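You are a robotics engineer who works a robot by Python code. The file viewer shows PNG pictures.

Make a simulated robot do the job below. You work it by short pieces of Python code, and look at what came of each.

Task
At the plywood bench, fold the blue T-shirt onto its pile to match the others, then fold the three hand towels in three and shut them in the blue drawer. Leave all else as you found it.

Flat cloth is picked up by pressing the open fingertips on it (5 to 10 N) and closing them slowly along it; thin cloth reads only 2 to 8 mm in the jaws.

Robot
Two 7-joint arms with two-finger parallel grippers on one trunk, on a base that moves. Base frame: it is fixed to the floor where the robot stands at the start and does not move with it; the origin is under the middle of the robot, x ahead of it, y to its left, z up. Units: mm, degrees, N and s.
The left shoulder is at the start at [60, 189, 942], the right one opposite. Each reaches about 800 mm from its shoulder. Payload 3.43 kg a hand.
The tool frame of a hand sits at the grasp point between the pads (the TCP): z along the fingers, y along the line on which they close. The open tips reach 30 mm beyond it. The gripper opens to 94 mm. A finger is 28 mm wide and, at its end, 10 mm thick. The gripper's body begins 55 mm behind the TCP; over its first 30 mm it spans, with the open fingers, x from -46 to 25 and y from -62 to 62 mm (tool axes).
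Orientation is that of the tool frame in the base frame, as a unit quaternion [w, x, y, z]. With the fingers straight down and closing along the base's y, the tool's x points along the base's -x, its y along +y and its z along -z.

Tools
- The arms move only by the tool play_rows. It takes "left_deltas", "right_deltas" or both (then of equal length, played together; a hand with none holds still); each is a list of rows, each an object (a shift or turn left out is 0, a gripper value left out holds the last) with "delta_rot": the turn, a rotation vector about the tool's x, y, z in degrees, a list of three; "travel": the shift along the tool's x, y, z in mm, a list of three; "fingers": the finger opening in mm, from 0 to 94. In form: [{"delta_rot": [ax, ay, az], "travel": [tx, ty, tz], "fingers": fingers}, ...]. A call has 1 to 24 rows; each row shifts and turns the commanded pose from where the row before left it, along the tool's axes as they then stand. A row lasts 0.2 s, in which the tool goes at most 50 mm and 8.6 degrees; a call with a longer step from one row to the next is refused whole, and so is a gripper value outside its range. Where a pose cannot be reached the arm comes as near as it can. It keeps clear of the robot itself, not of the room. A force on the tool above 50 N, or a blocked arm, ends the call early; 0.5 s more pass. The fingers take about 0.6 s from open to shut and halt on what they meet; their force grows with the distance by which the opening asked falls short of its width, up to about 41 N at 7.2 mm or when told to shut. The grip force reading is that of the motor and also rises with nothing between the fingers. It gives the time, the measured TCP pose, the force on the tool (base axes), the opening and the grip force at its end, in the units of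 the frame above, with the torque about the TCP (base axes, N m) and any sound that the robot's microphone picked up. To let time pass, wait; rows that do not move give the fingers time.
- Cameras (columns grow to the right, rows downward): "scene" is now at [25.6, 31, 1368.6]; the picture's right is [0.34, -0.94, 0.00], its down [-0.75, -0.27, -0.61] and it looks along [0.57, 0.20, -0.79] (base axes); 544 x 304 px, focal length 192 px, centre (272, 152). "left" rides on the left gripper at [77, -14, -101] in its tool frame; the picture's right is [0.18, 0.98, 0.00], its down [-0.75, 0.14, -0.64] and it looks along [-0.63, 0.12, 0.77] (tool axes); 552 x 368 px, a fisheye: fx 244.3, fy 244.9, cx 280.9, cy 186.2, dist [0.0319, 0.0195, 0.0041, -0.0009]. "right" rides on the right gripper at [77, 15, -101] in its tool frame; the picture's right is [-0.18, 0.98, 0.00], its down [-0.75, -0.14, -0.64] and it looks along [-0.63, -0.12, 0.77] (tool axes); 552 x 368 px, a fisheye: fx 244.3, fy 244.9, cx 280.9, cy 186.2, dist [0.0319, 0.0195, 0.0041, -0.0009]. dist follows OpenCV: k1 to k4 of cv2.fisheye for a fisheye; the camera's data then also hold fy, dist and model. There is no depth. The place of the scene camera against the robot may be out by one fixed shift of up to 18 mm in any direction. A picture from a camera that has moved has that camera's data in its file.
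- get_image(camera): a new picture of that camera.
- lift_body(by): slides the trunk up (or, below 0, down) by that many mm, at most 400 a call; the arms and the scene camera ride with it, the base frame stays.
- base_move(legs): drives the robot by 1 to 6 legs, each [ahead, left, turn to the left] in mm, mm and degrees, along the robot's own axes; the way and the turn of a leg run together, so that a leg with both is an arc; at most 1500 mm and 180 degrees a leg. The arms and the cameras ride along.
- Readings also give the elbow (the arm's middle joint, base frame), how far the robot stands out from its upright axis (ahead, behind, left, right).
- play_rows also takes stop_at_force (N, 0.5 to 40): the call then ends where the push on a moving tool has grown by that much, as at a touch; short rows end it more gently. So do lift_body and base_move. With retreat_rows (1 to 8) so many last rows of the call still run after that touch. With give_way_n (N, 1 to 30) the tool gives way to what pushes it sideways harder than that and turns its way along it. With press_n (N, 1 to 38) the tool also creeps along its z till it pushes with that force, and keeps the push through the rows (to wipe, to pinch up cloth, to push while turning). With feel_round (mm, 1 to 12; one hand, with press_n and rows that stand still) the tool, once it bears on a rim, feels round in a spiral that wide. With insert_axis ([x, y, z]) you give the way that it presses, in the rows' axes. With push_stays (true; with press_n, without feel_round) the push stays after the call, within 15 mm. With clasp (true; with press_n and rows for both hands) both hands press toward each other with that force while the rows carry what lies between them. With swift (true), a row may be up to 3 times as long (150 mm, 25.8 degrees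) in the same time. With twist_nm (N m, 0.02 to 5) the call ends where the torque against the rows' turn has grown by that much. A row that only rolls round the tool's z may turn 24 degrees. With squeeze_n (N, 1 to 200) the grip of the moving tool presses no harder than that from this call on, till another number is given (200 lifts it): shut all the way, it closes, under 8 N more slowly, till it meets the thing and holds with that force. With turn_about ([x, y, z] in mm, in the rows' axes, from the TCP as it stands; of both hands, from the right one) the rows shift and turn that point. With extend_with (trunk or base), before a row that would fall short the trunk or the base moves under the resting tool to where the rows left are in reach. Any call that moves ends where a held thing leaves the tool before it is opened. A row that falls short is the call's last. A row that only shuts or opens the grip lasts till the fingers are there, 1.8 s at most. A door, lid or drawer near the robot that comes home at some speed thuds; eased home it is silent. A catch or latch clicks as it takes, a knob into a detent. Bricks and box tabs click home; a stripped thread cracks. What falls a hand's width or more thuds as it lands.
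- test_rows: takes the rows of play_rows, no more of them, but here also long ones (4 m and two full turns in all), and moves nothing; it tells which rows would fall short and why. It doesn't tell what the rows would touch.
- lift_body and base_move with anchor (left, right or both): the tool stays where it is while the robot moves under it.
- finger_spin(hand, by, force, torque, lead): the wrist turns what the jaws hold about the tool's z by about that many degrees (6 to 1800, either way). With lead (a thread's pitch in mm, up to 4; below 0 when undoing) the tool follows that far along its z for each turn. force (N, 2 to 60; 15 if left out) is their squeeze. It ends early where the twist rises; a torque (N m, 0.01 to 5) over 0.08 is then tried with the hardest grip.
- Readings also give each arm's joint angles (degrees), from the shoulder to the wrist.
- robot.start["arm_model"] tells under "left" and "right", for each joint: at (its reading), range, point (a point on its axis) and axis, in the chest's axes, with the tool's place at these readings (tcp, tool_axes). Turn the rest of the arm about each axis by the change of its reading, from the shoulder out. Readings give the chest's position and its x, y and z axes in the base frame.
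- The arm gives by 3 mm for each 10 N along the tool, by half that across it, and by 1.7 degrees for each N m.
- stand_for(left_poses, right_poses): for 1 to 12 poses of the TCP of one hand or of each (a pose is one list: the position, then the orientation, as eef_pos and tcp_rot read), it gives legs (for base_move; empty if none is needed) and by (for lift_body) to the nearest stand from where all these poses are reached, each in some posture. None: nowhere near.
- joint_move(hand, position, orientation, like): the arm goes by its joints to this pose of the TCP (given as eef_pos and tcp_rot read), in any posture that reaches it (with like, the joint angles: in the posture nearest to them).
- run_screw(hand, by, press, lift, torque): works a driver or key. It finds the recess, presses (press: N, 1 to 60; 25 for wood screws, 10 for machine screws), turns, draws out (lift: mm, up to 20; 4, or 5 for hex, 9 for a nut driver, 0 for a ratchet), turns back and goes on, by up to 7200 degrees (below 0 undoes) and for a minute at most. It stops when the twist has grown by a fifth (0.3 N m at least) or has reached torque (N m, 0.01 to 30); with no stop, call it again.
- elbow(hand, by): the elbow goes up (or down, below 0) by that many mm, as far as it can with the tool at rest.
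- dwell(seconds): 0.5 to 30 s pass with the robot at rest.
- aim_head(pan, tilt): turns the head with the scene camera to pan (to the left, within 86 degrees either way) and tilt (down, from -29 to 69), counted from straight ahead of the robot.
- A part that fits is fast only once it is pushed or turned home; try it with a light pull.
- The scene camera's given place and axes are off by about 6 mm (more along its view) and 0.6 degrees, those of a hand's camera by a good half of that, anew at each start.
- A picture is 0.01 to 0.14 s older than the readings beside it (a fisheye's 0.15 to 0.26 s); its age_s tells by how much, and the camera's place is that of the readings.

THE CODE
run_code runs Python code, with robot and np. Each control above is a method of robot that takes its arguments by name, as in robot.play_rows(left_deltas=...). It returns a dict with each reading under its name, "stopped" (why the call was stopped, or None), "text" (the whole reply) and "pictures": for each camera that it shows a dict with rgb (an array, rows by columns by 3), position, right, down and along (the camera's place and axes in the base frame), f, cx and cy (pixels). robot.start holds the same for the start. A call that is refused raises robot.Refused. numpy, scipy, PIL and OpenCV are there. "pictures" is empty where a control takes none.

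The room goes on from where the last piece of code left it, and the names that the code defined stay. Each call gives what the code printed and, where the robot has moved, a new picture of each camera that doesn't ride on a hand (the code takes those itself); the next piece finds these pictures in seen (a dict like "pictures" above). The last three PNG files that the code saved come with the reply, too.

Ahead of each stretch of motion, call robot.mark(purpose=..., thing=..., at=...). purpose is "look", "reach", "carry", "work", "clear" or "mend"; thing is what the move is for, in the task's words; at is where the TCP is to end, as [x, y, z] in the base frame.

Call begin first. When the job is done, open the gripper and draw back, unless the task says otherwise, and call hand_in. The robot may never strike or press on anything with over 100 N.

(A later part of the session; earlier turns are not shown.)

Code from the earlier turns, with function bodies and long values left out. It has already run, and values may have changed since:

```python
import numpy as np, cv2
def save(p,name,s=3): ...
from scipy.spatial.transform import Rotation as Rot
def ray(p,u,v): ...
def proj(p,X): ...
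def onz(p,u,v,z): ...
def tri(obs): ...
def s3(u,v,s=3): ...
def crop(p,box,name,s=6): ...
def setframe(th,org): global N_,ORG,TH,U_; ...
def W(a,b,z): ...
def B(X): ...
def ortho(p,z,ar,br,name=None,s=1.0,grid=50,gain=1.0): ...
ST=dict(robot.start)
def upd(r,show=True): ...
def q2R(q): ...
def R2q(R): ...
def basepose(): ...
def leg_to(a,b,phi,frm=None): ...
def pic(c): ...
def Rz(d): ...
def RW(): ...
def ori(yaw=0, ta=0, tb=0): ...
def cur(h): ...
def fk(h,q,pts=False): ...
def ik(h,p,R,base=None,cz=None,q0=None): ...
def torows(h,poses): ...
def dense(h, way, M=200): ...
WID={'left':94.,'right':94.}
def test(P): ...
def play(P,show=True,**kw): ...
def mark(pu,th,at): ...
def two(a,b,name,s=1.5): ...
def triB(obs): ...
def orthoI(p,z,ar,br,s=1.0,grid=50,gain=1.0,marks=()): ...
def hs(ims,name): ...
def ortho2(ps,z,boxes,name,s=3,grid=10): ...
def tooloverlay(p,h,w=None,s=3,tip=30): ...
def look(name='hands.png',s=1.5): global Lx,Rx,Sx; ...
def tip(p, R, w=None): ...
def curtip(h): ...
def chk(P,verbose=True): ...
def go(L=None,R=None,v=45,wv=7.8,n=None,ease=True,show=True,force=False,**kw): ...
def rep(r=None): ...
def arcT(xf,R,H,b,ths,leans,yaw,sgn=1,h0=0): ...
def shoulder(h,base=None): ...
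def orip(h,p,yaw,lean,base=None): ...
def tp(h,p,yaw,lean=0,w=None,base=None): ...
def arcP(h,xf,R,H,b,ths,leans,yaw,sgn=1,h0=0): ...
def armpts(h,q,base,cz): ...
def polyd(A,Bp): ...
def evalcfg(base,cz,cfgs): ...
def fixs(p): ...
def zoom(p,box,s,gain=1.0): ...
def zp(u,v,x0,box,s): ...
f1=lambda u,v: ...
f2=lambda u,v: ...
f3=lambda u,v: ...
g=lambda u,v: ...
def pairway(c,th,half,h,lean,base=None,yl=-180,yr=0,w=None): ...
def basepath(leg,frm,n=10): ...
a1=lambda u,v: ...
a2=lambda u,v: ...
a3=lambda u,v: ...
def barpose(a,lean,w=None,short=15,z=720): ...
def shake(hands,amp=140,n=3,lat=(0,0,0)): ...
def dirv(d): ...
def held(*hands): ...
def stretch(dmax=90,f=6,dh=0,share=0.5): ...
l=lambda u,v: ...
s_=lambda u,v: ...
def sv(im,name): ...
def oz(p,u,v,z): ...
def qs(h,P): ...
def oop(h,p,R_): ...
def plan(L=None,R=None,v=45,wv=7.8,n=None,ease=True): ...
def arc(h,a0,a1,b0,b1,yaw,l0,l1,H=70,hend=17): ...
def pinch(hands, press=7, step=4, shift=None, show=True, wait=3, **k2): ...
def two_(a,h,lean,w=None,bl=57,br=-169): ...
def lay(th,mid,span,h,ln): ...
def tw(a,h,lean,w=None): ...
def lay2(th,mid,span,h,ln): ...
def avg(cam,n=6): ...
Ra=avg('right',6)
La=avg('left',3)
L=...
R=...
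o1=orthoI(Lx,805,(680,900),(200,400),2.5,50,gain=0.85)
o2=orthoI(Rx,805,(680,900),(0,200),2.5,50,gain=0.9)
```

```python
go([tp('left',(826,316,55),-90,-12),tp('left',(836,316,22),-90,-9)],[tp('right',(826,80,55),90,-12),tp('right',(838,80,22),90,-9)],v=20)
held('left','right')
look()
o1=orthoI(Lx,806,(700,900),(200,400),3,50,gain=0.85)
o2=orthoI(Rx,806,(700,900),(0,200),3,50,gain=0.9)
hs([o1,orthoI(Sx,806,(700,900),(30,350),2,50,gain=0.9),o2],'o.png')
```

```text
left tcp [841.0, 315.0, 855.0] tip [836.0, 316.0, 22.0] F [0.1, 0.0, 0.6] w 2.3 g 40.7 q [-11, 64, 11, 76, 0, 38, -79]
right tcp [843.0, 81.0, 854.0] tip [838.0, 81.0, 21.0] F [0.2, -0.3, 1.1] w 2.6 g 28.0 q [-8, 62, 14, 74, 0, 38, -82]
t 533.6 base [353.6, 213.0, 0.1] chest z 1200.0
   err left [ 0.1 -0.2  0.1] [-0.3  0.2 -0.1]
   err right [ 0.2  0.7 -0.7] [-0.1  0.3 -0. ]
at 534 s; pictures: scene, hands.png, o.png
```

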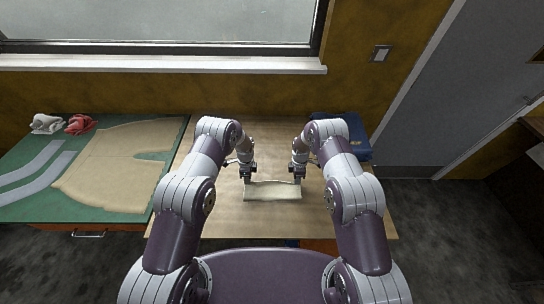

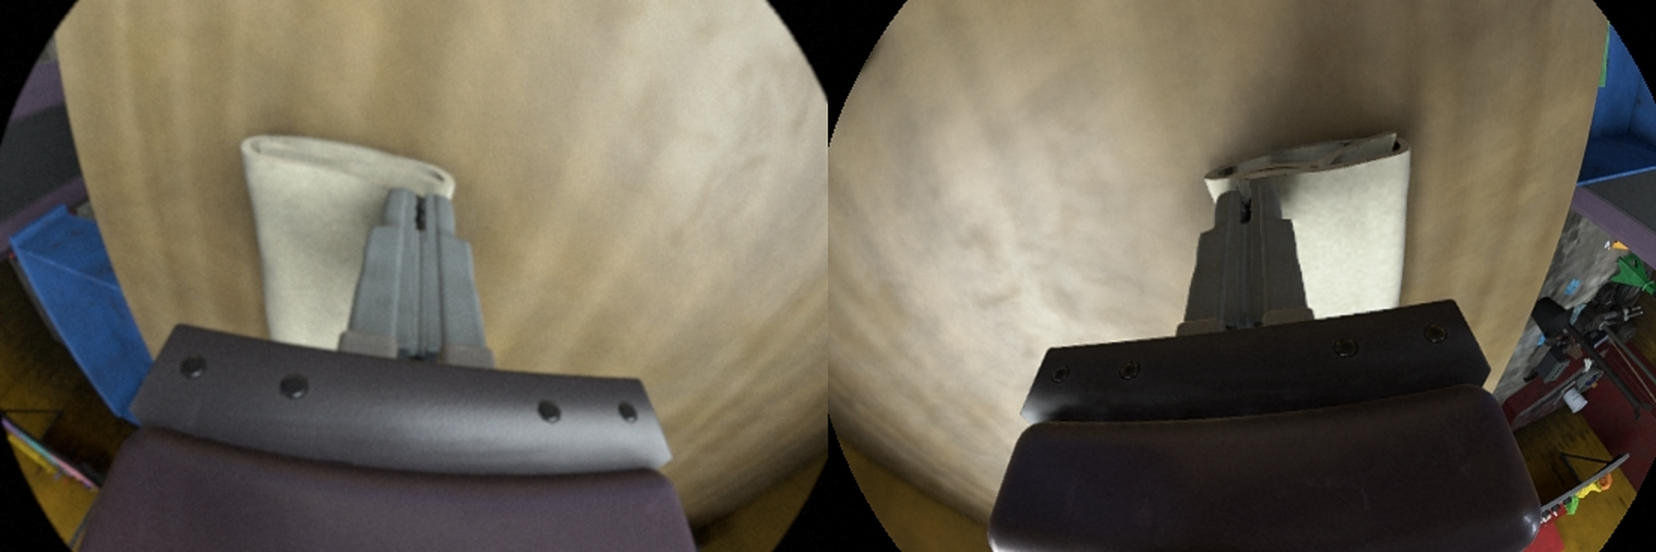

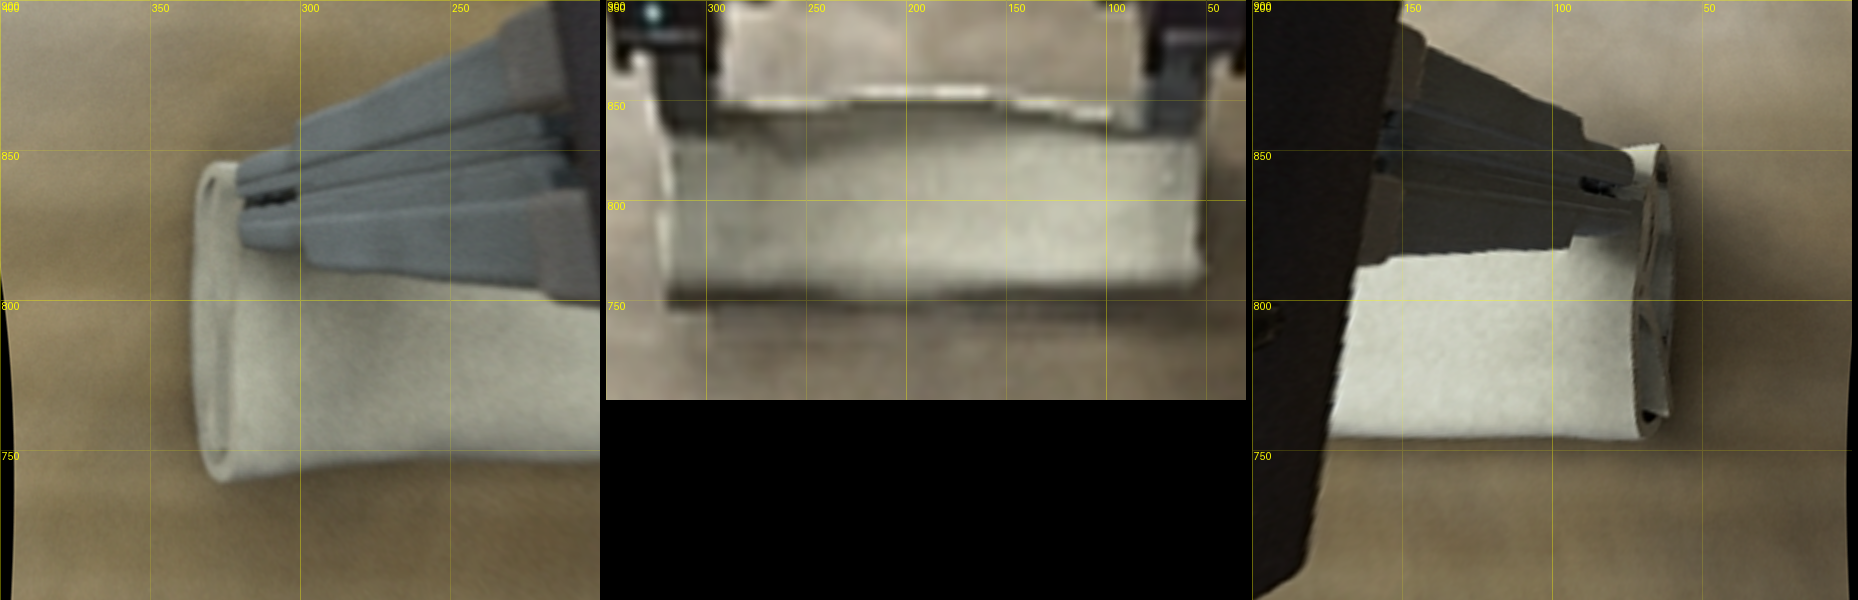

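```python
mark('reach','folded white hand towel, all three layers',(826,316,835))
WID['left']=WID['right']=3.
go([tp('left',(838,316,20),-90,-9,16),tp('left',(838,316,21),-90,-9,50)],[tp('right',(841,80,20),90,-9,16),tp('right',(842,80,21),90,-9,50)],n=4)
look()
o1=orthoI(Lx,808,(700,900),(200,400),3,50,gain=0.85)
o2=orthoI(Rx,808,(700,900),(0,200),3,50,gain=0.9)
hs([o1,orthoI(Sx,808,(700,900),(30,350),2,50,gain=0.9),o2],'o.png')
```

```text
left tcp [843.0, 315.0, 853.0] tip [838.0, 316.0, 20.0] F [0.0, 0.3, 0.6] w 49.9 g 0.1 q [-11, 64, 11, 75, 0, 38, -78]
right tcp [847.0, 80.0, 853.0] tip [842.0, 79.0, 20.0] F [0.3, -0.2, 0.3] w 50.2 g 0.1 q [-8, 63, 14, 73, 0, 39, -82]
t 534.6 base [353.6, 213.0, 0.1] chest z 1200.0
   err left [ 0.5  0.  -0.6] [ 0.2 -0.  -0.1]
   err right [ 0.3 -0.9 -0.5] [-0.1 -0.1  0.1]
at 535 s; pictures: scene, hands.png, o.png
```

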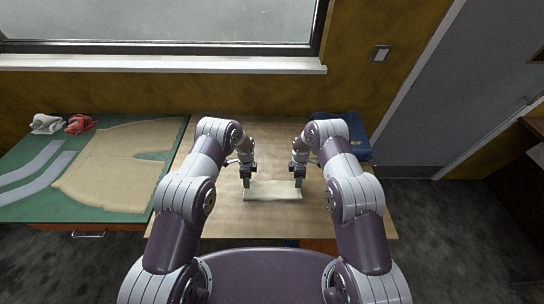

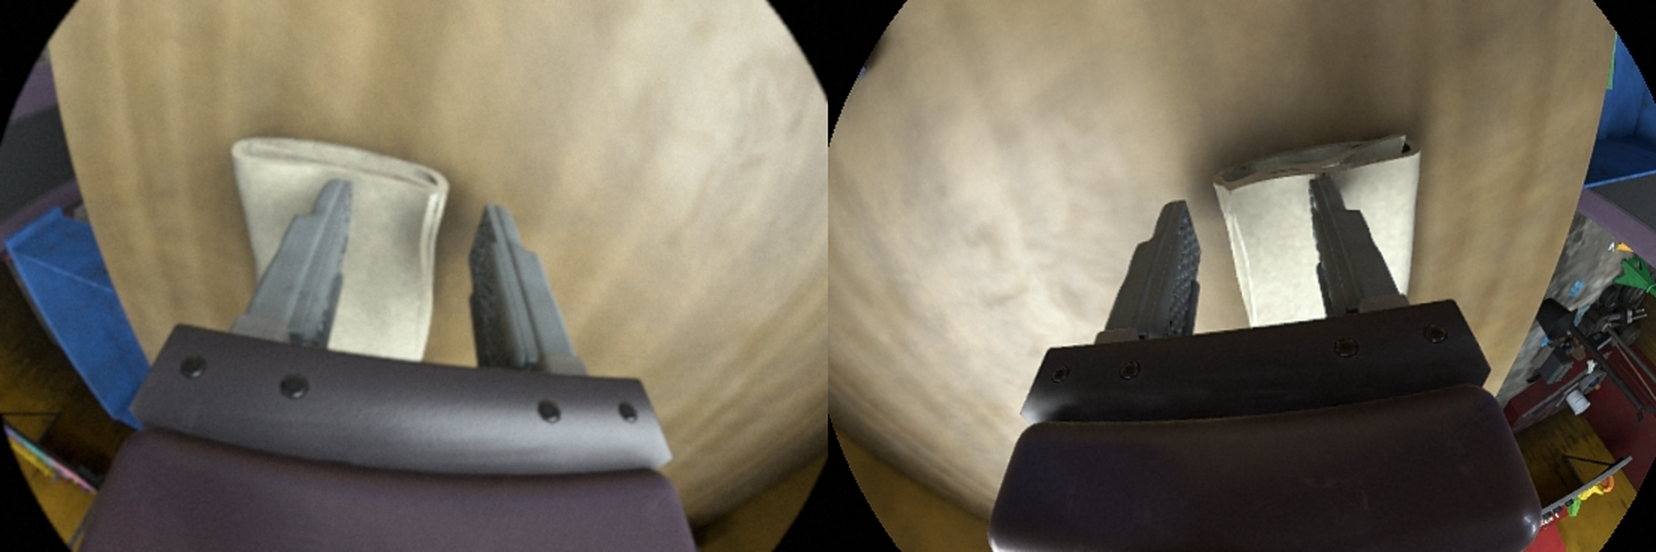

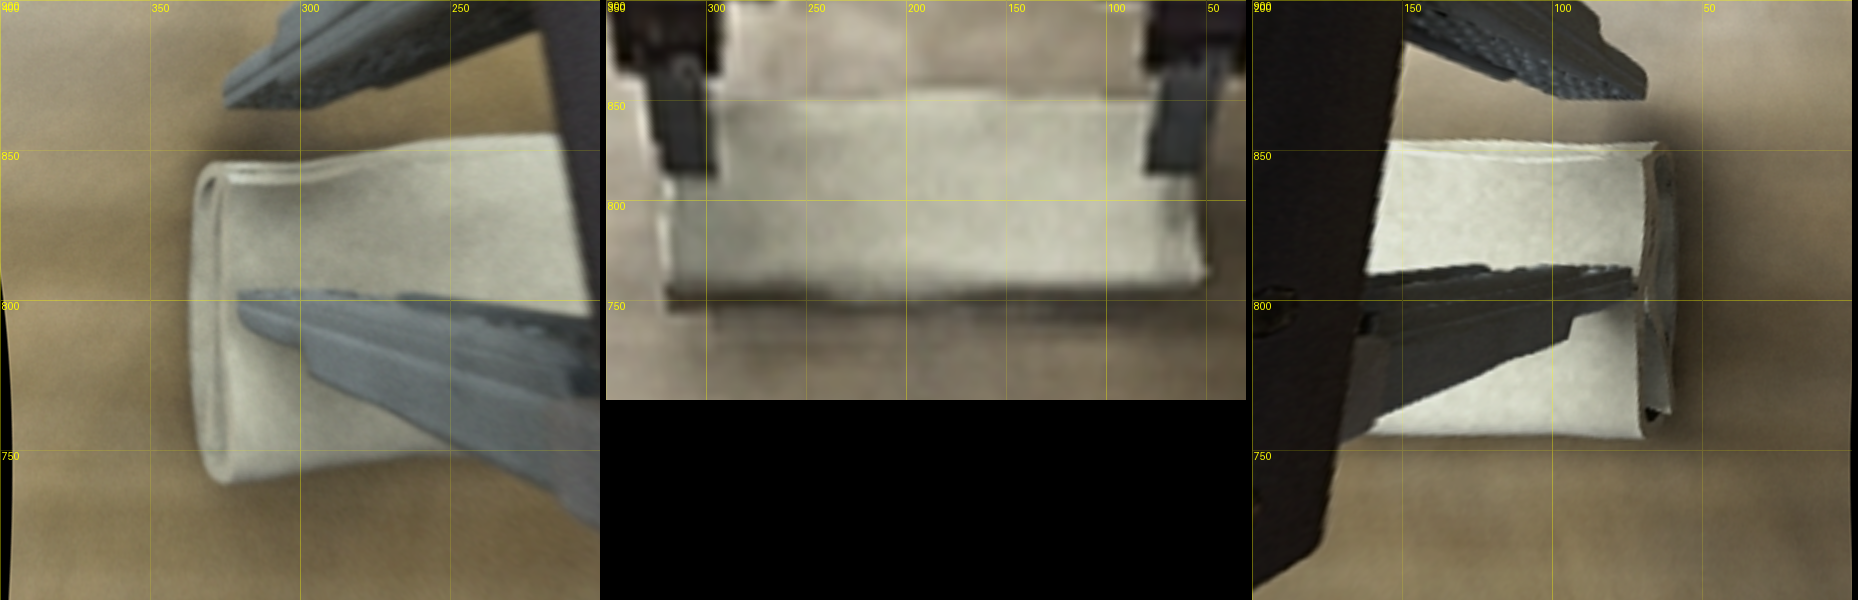

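```python
go([tp('left',(834,313,11),-90,-9,50)],[tp('right',(840,84,11),90,-9,50)],v=14,show=False)
r=pinch(['left','right'],press=7,shift={'left':(-10,0,0),'right':(-10,0,0)},wait=3,squeeze_n=35)
look()
```

```text
left tcp [828.0, 312.0, 836.0] tip [824.0, 313.0, 4.0] F [1.0, 0.5, 7.4] w 7.8 g 33.6 q [-12, 65, 13, 76, 0, 35, -78]
right tcp [834.0, 85.0, 840.0] tip [829.0, 85.0, 7.0] F [0.9, 0.4, 6.6] w 8.4 g 33.3 q [-8, 63, 16, 75, 1, 35, -82]
t 544.2 base [353.7, 212.9, 0.1] chest z 1200.0
at 544 s; pictures: scene, hands.png
```

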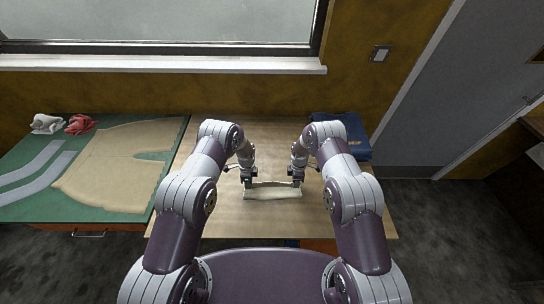

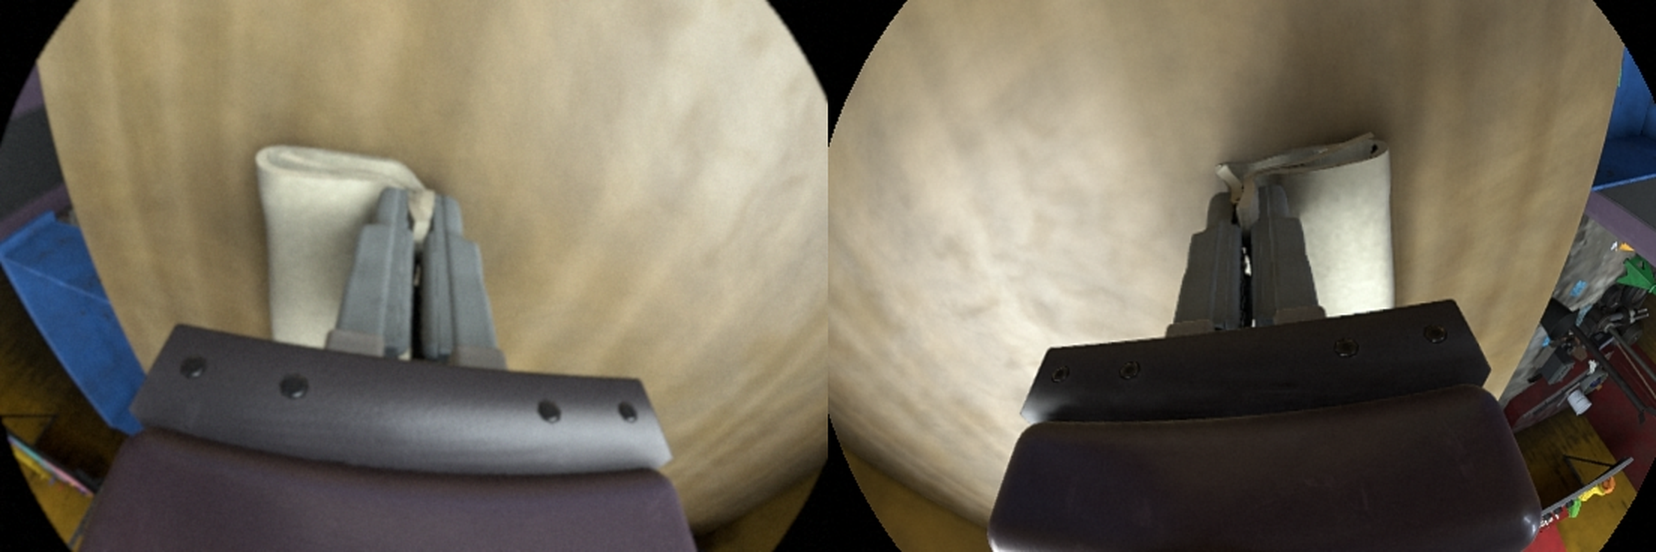

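```python
held('left','right')
mark('carry','folded white hand towel, into the blue drawer',(408,57,735))
go([tp('left',(815,313,50),-90,-8),tp('left',(795,313,120),-90,-5)],[tp('right',(818,85,50),90,-8),tp('right',(795,85,120),90,-5)],v=30)
held('left','right')
look()
print(leg_to(-50,-42,0))
```

```text
left tcp [796.0, 313.0, 951.0] tip [793.0, 313.0, 118.0] F [0.2, -0.2, 0.4] w 7.5 g 32.4 q [-13, 40, 16, 96, 0, 32, -76]
right tcp [798.0, 85.0, 950.0] tip [795.0, 85.0, 117.0] F [-0.1, 0.2, 0.1] w 7.5 g 34.0 q [-9, 39, 19, 95, 0, 33, -80]
t 545.9 base [353.6, 213.0, 0.1] chest z 1200.0
   err left [-2.   0.4 -2.1] [ 0.2 -0.1  0.1]
   err right [ 0.2 -0.1 -3.1] [-0.3  0.3  0. ]
[-403.8249409489824, -254.62149385858552, -0.09999999999999787]
at 546 s; pictures: scene, hands.png
```

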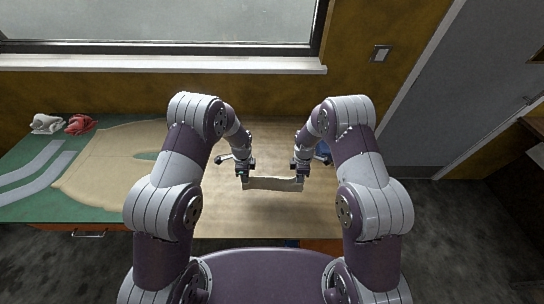

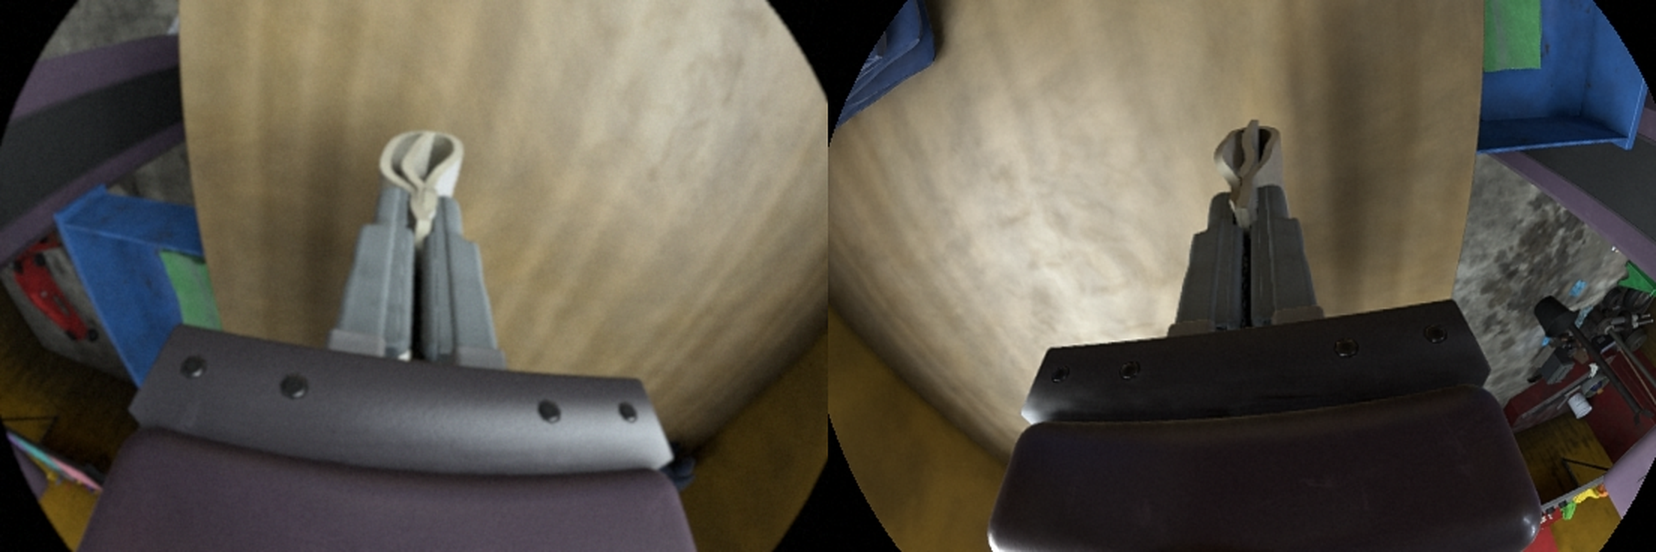

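```python
r=upd(robot.base_move(legs=[leg_to(-85,-42,0)]),True)
held('left','right')
look()
o1=orthoI(Lx,690,(280,660),(-60,180),2,50,gain=1.2)
o2=orthoI(Rx,690,(280,660),(-290,-50),2,50,gain=1.2)
hs([o1,orthoI(Sx,690,(280,660),(-280,170),2,50,gain=1.1),o2],'o.png')
```

```text
left tcp [368.0, 55.0, 951.0] tip [366.0, 56.0, 118.0] F [0.2, -0.5, 0.1] w 7.5 g 32.1 q [-13, 40, 16, 96, 0, 32, -76]
right tcp [370.0, -172.0, 950.0] tip [368.0, -173.0, 117.0] F [-0.2, 0.4, 0.1] w 7.5 g 33.9 q [-9, 39, 19, 95, 0, 33, -80]
t 550.5 base [-75.9, -44.8, -0.2] chest z 1199.9
at 551 s; pictures: scene, hands.png, o.png
```

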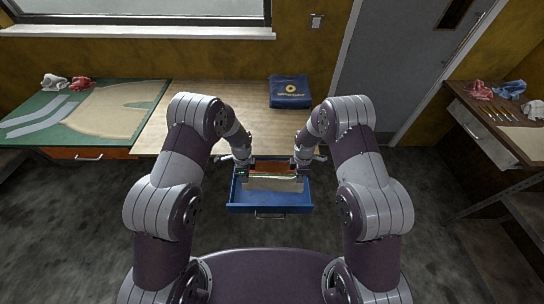

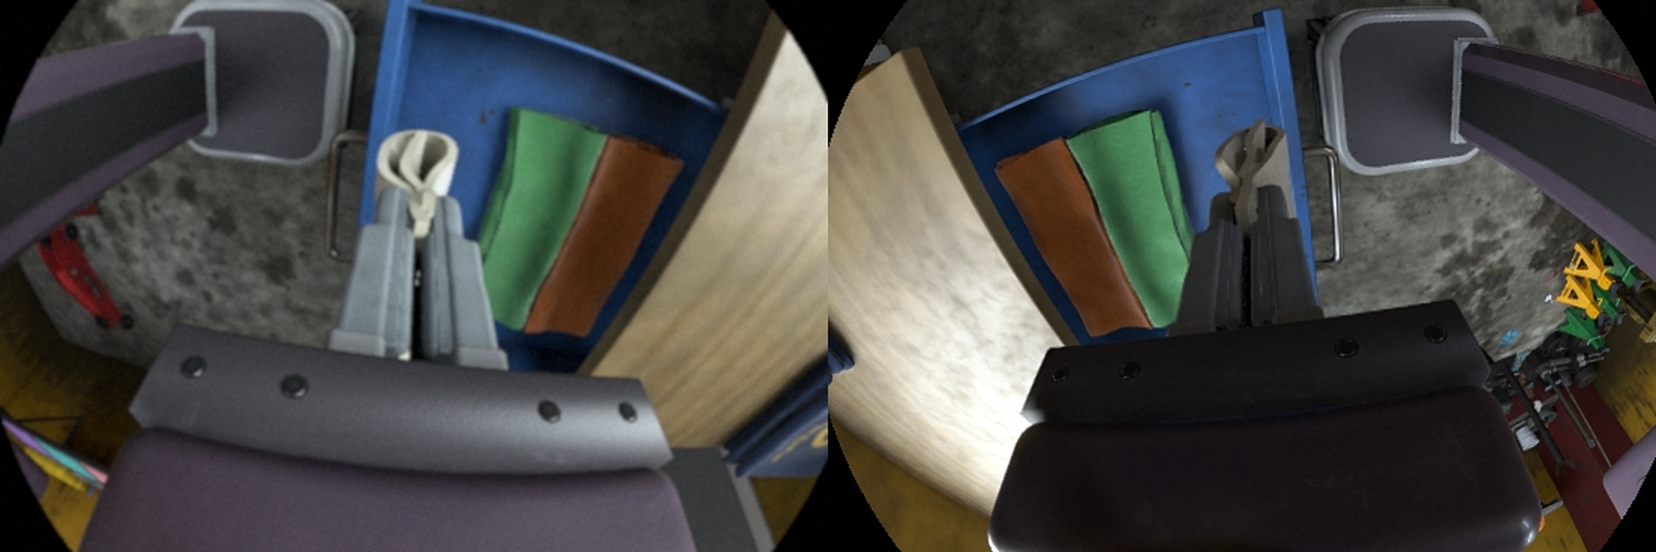

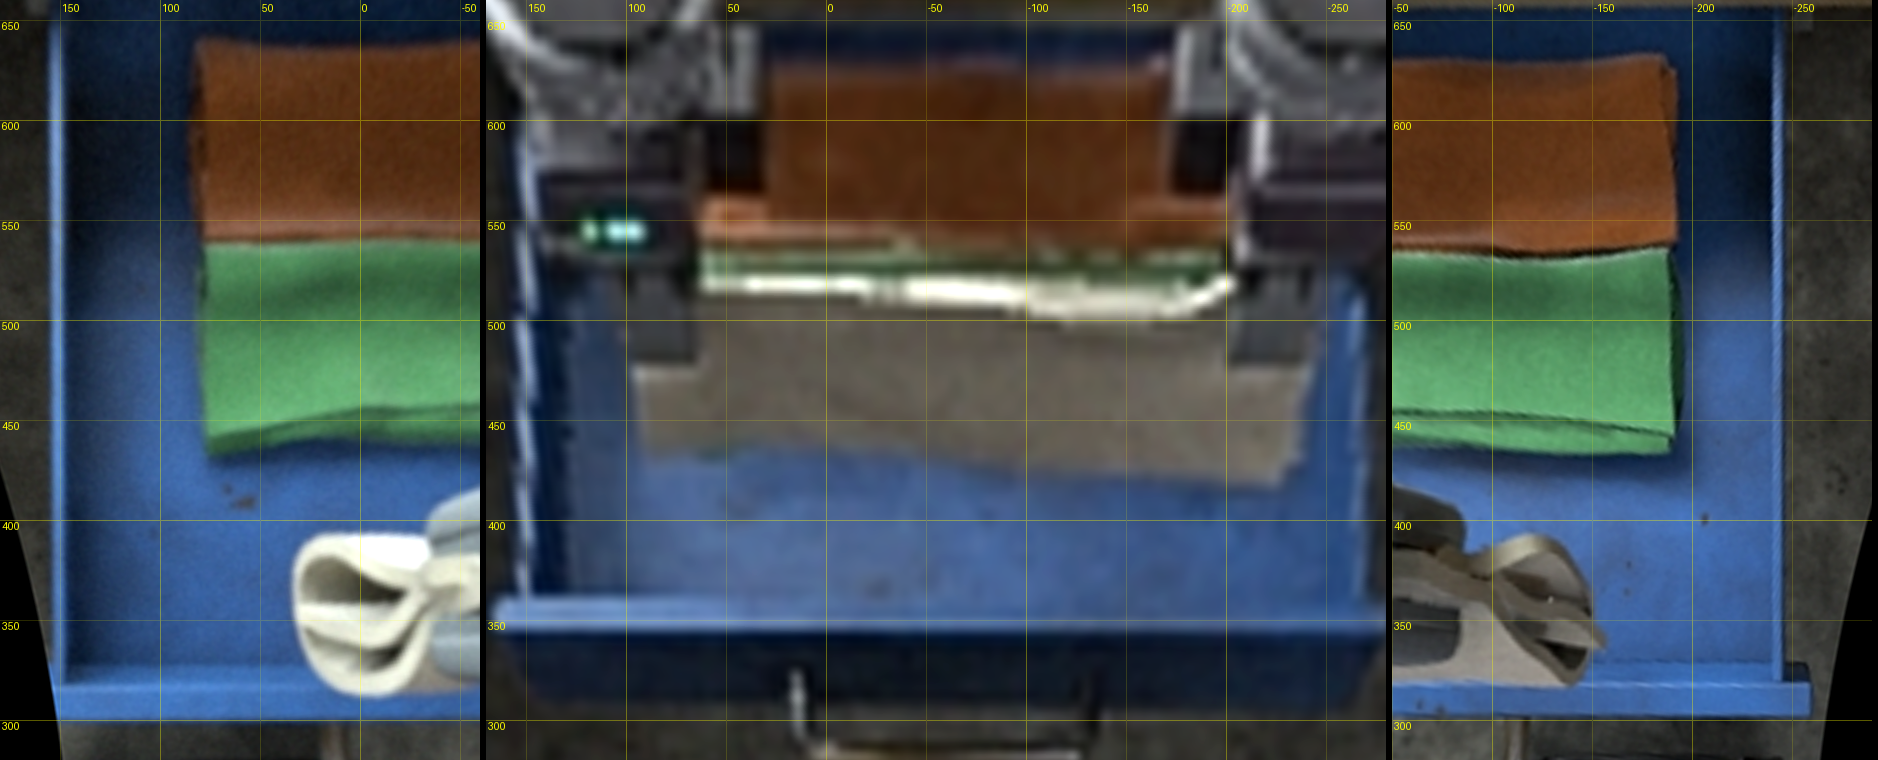

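```python
r=upd(robot.lift_body(by=-100),True)
held('left','right')
seq=[(356,-15,-5),(352,-38,-6),(368,-62,-9),(390,-85,-12),(405,-99,-12)]
wp=[two_(a,h,l,None,bl=58,br=-171) for a,h,l in seq]
P=plan([w[0] for w in wp],[w[1] for w in wp],v=18); print(chk(P))
play(P)
look()
o1=orthoI(Lx,692,(300,560),(-40,160),3,50,gain=1.0)
o2=orthoI(Rx,692,(300,560),(-270,-70),3,50,gain=1.1)
hs([o1,o2],'o.png')
```

```text
left tcp [369.0, 55.0, 851.0] tip [366.0, 56.0, 18.0] F [0.1, -0.3, 0.2] w 7.5 g 31.9 q [-13, 40, 16, 96, 0, 32, -76]
right tcp [370.0, -172.0, 850.0] tip [367.0, -172.0, 17.0] F [0.0, 0.1, 0.1] w 7.5 g 33.8 q [-9, 39, 18, 95, 0, 33, -80]
t 552.4 base [-75.9, -44.8, -0.2] chest z 1100.4
True
left tcp [410.0, 57.0, 733.0] tip [405.0, 58.0, -99.0] F [0.3, -0.5, 0.9] w 7.5 g 32.5 q [-12, 68, 12, 70, 0, 41, -78]
right tcp [412.0, -170.0, 733.0] tip [405.0, -171.0, -99.0] F [-0.4, 0.4, 0.7] w 7.5 g 33.9 q [-9, 67, 14, 70, 0, 41, -82]
t 554.8 base [-75.9, -44.8, -0.2] chest z 1100.2
   err left [-0.6 -0.  -0.1] [-0.  -0.3  0.2]
   err right [ 0.3 -0.1 -0.3] [ 0.2 -0.3 -0.2]
at 555 s; pictures: scene, hands.png, o.png
```

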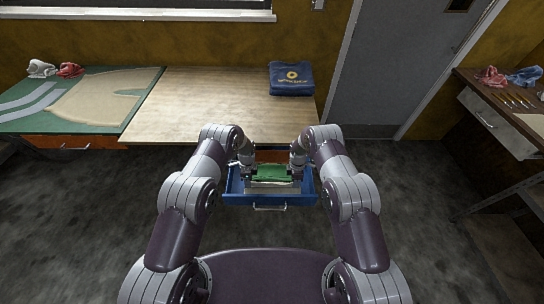

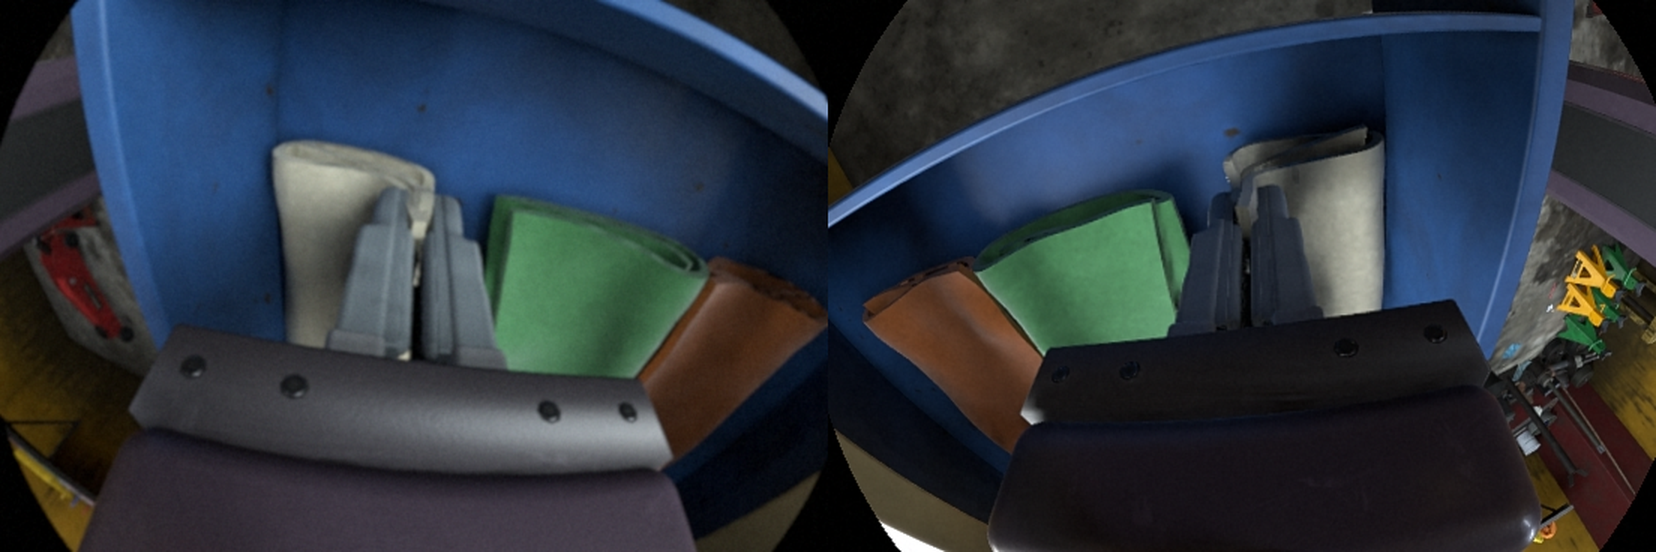

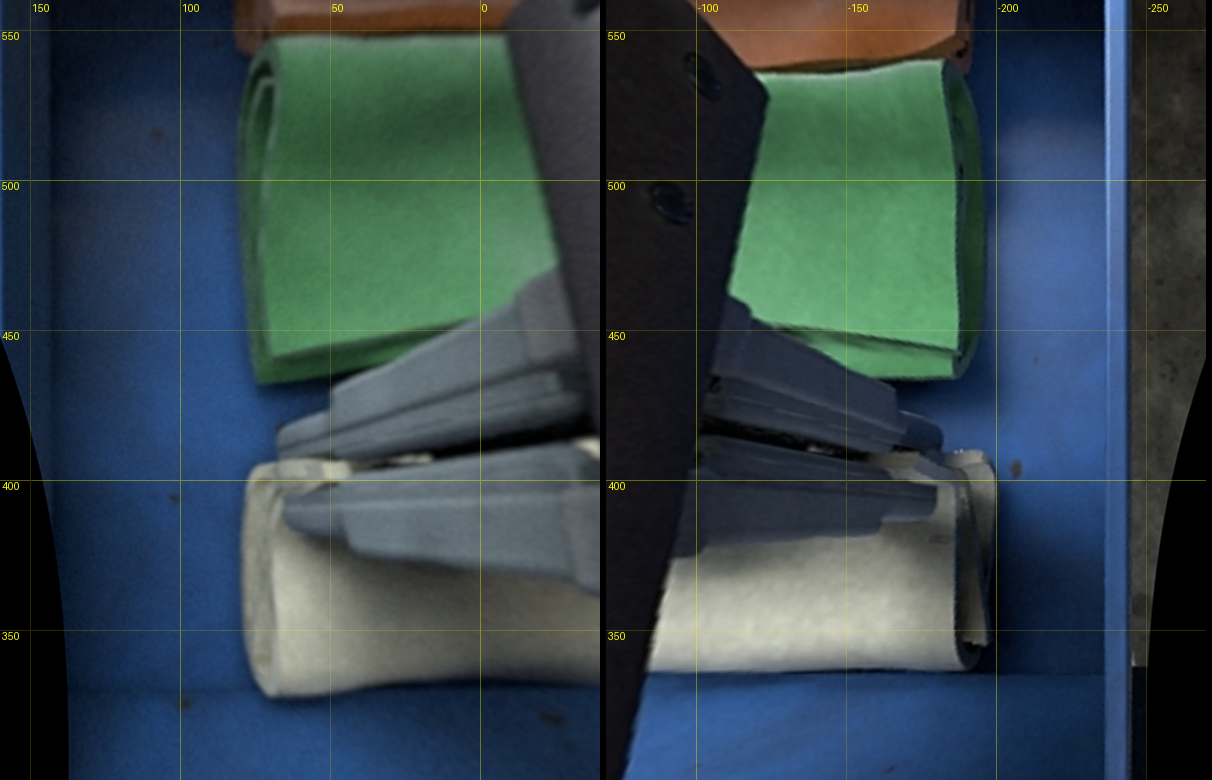

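```python
mark('clear','white hand towel',(400,60,870))
WID['left']=WID['right']=8.
seq=[(408,-99,-12,22),(414,-93,-12,32),(418,-70,-10,34),(400,25,0,34)]
wp=[two_(a,h,l,w,bl=58,br=-171) for a,h,l,w in seq]
go([w[0] for w in wp[:2]],[w[1] for w in wp[:2]],n=3,ease=False,show=False)
go([w[0] for w in wp[2:]],[w[1] for w in wp[2:]],v=32)
look()
o1=orthoI(Lx,695,(300,660),(-100,160),2.2,50,gain=1.0)
o2=orthoI(Rx,695,(300,660),(-270,-10),2.2,50,gain=1.1)
hs([o1,o2],'o.png')
sv(zoom(Sx,(210,150,330,220),8,1.2),'z.png')
```

```text
left tcp [400.0, 57.0, 858.0] tip [400.0, 57.0, 25.0] F [-0.2, 0.4, 0.5] w 34.8 g 0.1 q [-12, 40, 16, 92, -1, 31, -78]
right tcp [400.0, -171.0, 859.0] tip [400.0, -171.0, 26.0] F [0.3, -0.6, 0.5] w 34.8 g 0.0 q [-9, 38, 19, 92, 0, 30, -81]
t 557.6 base [-75.9, -44.8, -0.2] chest z 1100.1
   err left [ 0.5 -1.  -0.3] [ 0.3  0.2 -0. ]
   err right [0.2 0.3 0.8] [-0.1 -0.1 -0. ]
at 558 s; pictures: scene, hands.png, o.png, z.png
```

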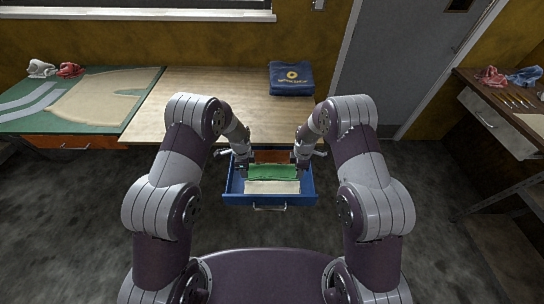

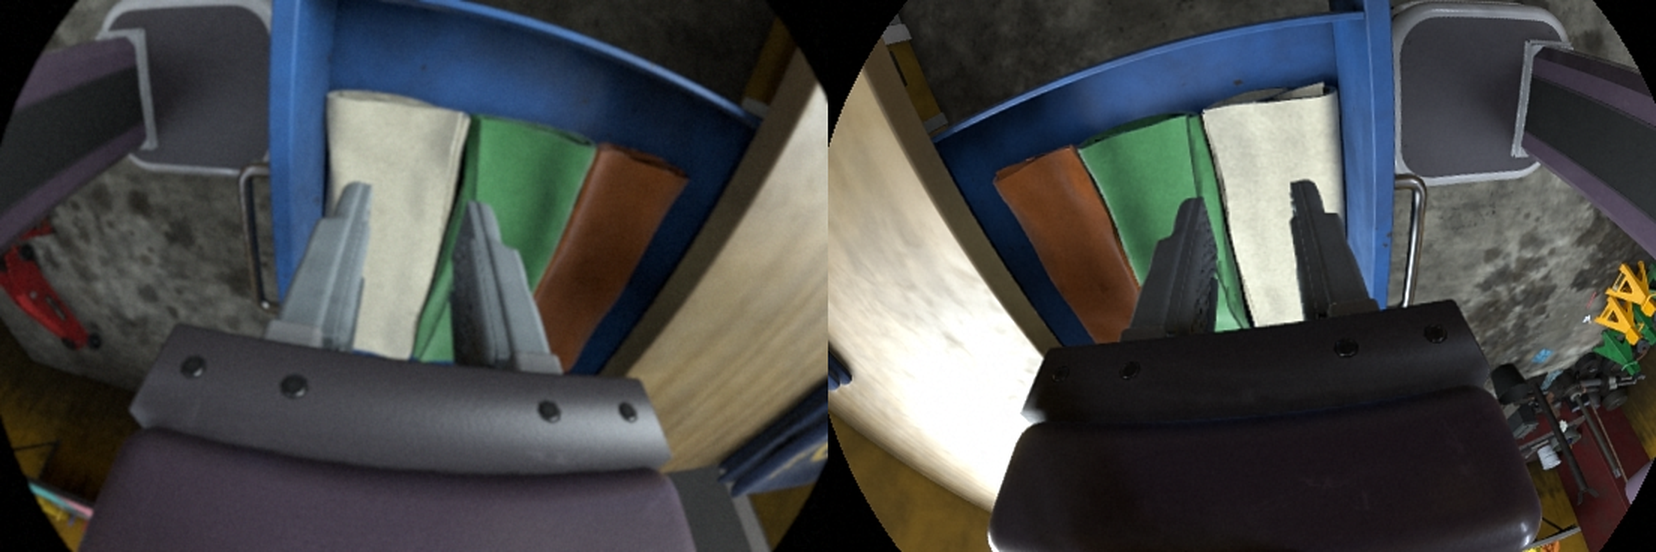

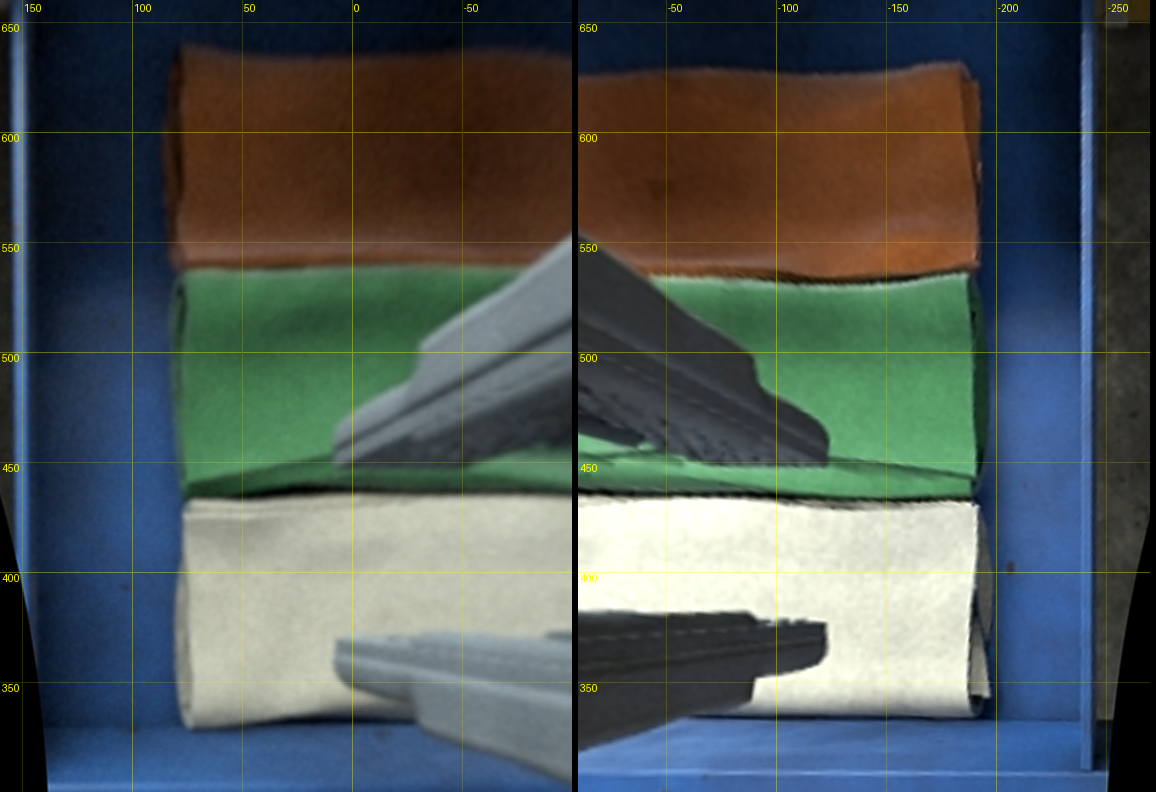

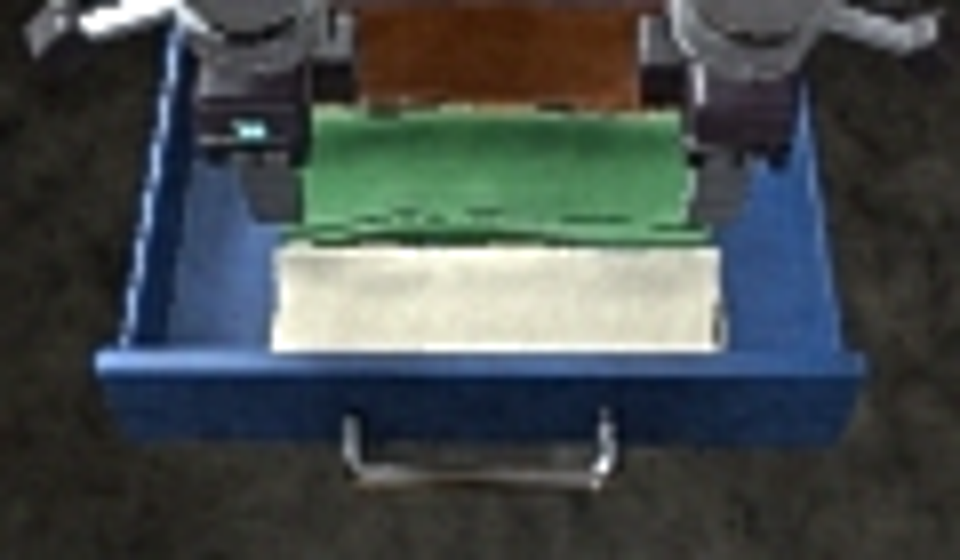

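```python
print(triB([(Lx,262/1.5,303/1.5),(Rx,(1419-828)/1.5,184/1.5)]))
for z in (715,721,727): print(z,oz(Lx,247/1.5,240/1.5,z),oz(Rx,(1416-828)/1.5,250/1.5,z))
def bp(a,w=None,back=0,b=-68,lean=55,z=720):
    p,R,_=barpose(a,lean,w,15,z); p=p.copy(); p[1]=b; return (p-back*R[:,2],R,w)
Rw=[tip((320,-140,35),ori(90,20),34),tip((240,-90,-18),ori(90,45),34),bp(273,34,55),bp(273,34,0)]
P=plan(None,Rw,v=40); print(chk(P),len(P['right']))
P2=plan(None,Rw+[bp(420),bp(562)],v=45); print(chk(P2),len(P2['right']))
print(robot.start['arm_model']['right'] if False else '')
print([ (k,ST[k]) for k in ST if 'elbow' in k or 'stand' in k])
```

```text
(array([ 278.7, -118.3,  718.6]), [0.7, 0.7])
715 [270. -49. 715.] [275. -53. 715.]
721 [272. -45. 721.] [278. -58. 721.]
727 [275. -40. 727.] [281. -62. 727.]
right hand would fall short: row 6, 7, 8 (row 6: the arm would meet the robot's body; short by 24.0 mm and 5.0 degrees; the last pose is in reach with the trunk moved by -200.0 mm; with extend_with the robot looks for a place from which the rows are in reach)
False 10
right hand would fall short: row 6, 7, 8 (row 6: the arm would meet the robot's body; short by 32.0 mm and 6.0 degrees; another posture of the arm reaches the last pose; with extend_with the robot looks for a place from which the rows are in reach)
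False 16
[('left_elbow', [193.1, 160.0, 1279.1]), ('right_elbow', [282.0, -112.0, 1281.0]), ('stands out', [530.0, 260.0, 270.0, 260.0])]
at 558 s; pictures: scene
```

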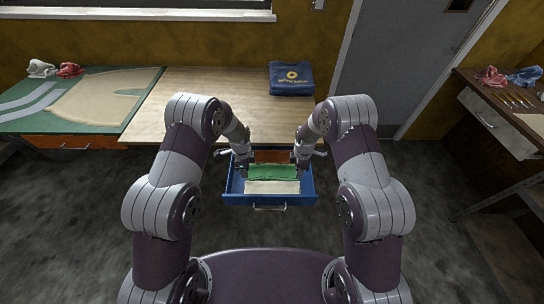

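```python
def bp(a,w=None,back=0,b=-95,lean=48,z=720,sk=0,short=17):
    R=ori(90,lean); R=R@Rot.from_rotvec([0,sk,0],degrees=True).as_matrix()
    return (np.array([a,b,z])-(short+back)*R[:,2],R,w)
for lean in (55,48,42):
  for b,sk in ((-95,0),(-80,12),(-80,-12)):
    f=lambda a,back=0: bp(a,30,back,b,lean,sk=sk)
    Rw=[tip((315,-145,32),ori(90,18),32),f(275,75),f(275,0)]
    ok1=chk(plan(None,Rw,v=40),False); ok2=chk(plan(None,Rw+[f(420),f(563)],v=45),False)
    print(lean,b,sk,f(275)[1][:,2].round(2),ok1,ok2)
```

```text
55 -95 0 [ 0.82  0.   -0.57] False False
55 -80 12 [ 0.8  -0.21 -0.56] False False
55 -80 -12 [ 0.8   0.21 -0.56] False False
48 -95 0 [ 0.74  0.   -0.67] False False
48 -80 12 [ 0.73 -0.21 -0.65] False False
48 -80 -12 [ 0.73  0.21 -0.65] False False
42 -95 0 [ 0.67  0.   -0.74] False False
42 -80 12 [ 0.65 -0.21 -0.73] False False
42 -80 -12 [ 0.65  0.21 -0.73] False False
at 558 s; pictures: scene
```

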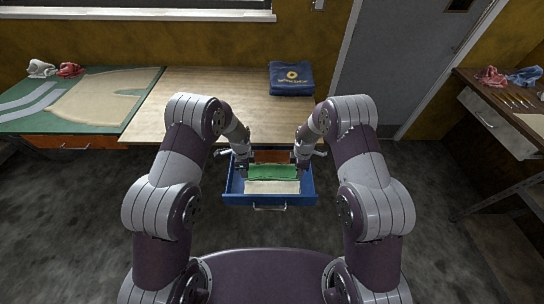

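```python
for lean,b,sk,back in ((42,-95,0,75),(42,-95,-15,45),(35,-95,0,50),(30,-95,0,50),(35,-95,-15,50),(25,-95,0,50)):
    f=lambda a,back=0,l=lean: bp(a,30,back,b,l,sk=sk)
    Rw=[tip((315,-145,32),ori(90,15),32),f(275,back),f(275,0)]
    print('---',lean,b,sk,back)
    ok1=chk(plan(None,Rw,v=40)); ok2=chk(plan(None,Rw+[f(420,0,45),f(563,0,50)],v=45),ok1)
    print(ok1,ok2)
```

```text
--- 42 -95 0 75
right hand would fall short: row 7, 8 (row 7: the arm would meet the robot's body; short by 32.0 mm and 7.0 degrees; another posture of the arm reaches the last pose; with extend_with the robot looks for a place from which the rows are in reach)
False False
--- 42 -95 -15 45
right hand would fall short: row 6, 7, 8 (row 6: joint 2, 5 at its end (1 is at the shoulder); short by 22.0 mm and 5.0 degrees; another posture of the arm reaches the last pose; with extend_with the robot looks for a place from which the rows are in reach)
False False
--- 35 -95 0 50
True True
--- 30 -95 0 50
True True
--- 35 -95 -15 50
right hand would fall short: row 6, 7 (row 6: joint 2, 5 at its end (1 is at the shoulder); short by 23.0 mm and 5.0 degrees; another posture of the arm reaches the last pose; with extend_with the robot looks for a place from which the rows are in reach)
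False False
--- 25 -95 0 50
True True
at 558 s; pictures: scene
```

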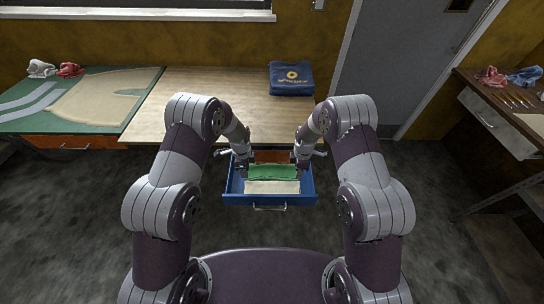

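```python
f=lambda a,back=0,l=35,w=26: bp(a,w,back,-88,l)
Rw=[tip((315,-140,32),ori(90,15),30),f(275,48)]
print(chk(plan(None,Rw+[f(275),f(420),f(566)],v=45)))
Lw=[tp('left',(345,100,65),-90,6,40),tp('left',(290,144,100),-90,12,50)]
mark('reach','blue drawer handle',(265,-88,734))
go(Lw,Rw,v=38)
look()
Ra=avg('right',3)
sv(zoom(Ra,(180,40,380,240),4,1.3),'z.png')
```

```text
True
right hand would fall short: row 8 (row 8: the arm would meet the robot's body; short by 3.0 mm and 0.0 degrees; the last pose is in reach with the trunk moved by 50.0 mm; with extend_with the robot looks for a place from which the rows are in reach)
Traceback (most recent call last):
  File "code223", line 6, in <module>
    go(Lw,Rw,v=38)
    ~~^^^^^^^^^^^^
  File "code16", line 10, in go
    if not force and not chk(P): raise RuntimeError('out of reach, nothing moved')
                                 ^^^^^^^^^^^^^^^^^^^^^^^^^^^^^^^^^^^^^^^^^^^^^^^^^
RuntimeError: out of reach, nothing moved
at 558 s; pictures: scene
```

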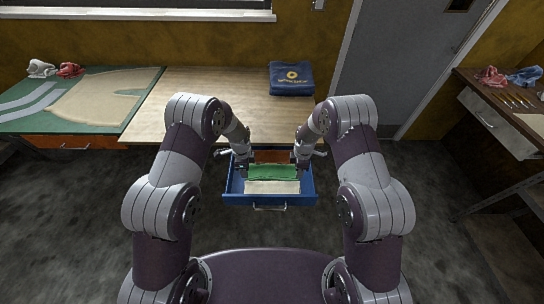

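```python
f=lambda a,back=0,l=31,w=26: bp(a,w,back,-92,l)
Rw=[tip((315,-140,32),ori(90,14),30),f(275,45)]
print(chk(plan(None,Rw+[f(275),f(420,0,33),f(566,0,36)],v=45)))
go(Lw,Rw,v=38)
look()
Ra=avg('right',3)
sv(zoom(Ra,(180,40,380,240),4,1.3),'z.png')
```

```text
True
left tcp [283.0, 145.0, 933.0] tip [290.0, 145.0, 100.0] F [-0.2, 0.3, 0.6] w 48.7 g 0.2 q [0, 11, 16, 134, 0, 7, -90]
right tcp [243.0, -92.0, 773.0] tip [258.0, -92.0, -56.0] F [0.5, -0.3, 0.4] w 25.8 g 0.0 q [-43, -3, 95, 83, -132, 28, 84]
t 560.4 base [-75.9, -44.8, -0.2] chest z 1097.7
   err left [-0.4  0.6  0.4] [ 0.1  0.1 -0.1]
   err right [-0.3 -0.3 -0. ] [0.3 0.1 0.1]
at 560 s; pictures: scene, hands.png, z.png
```

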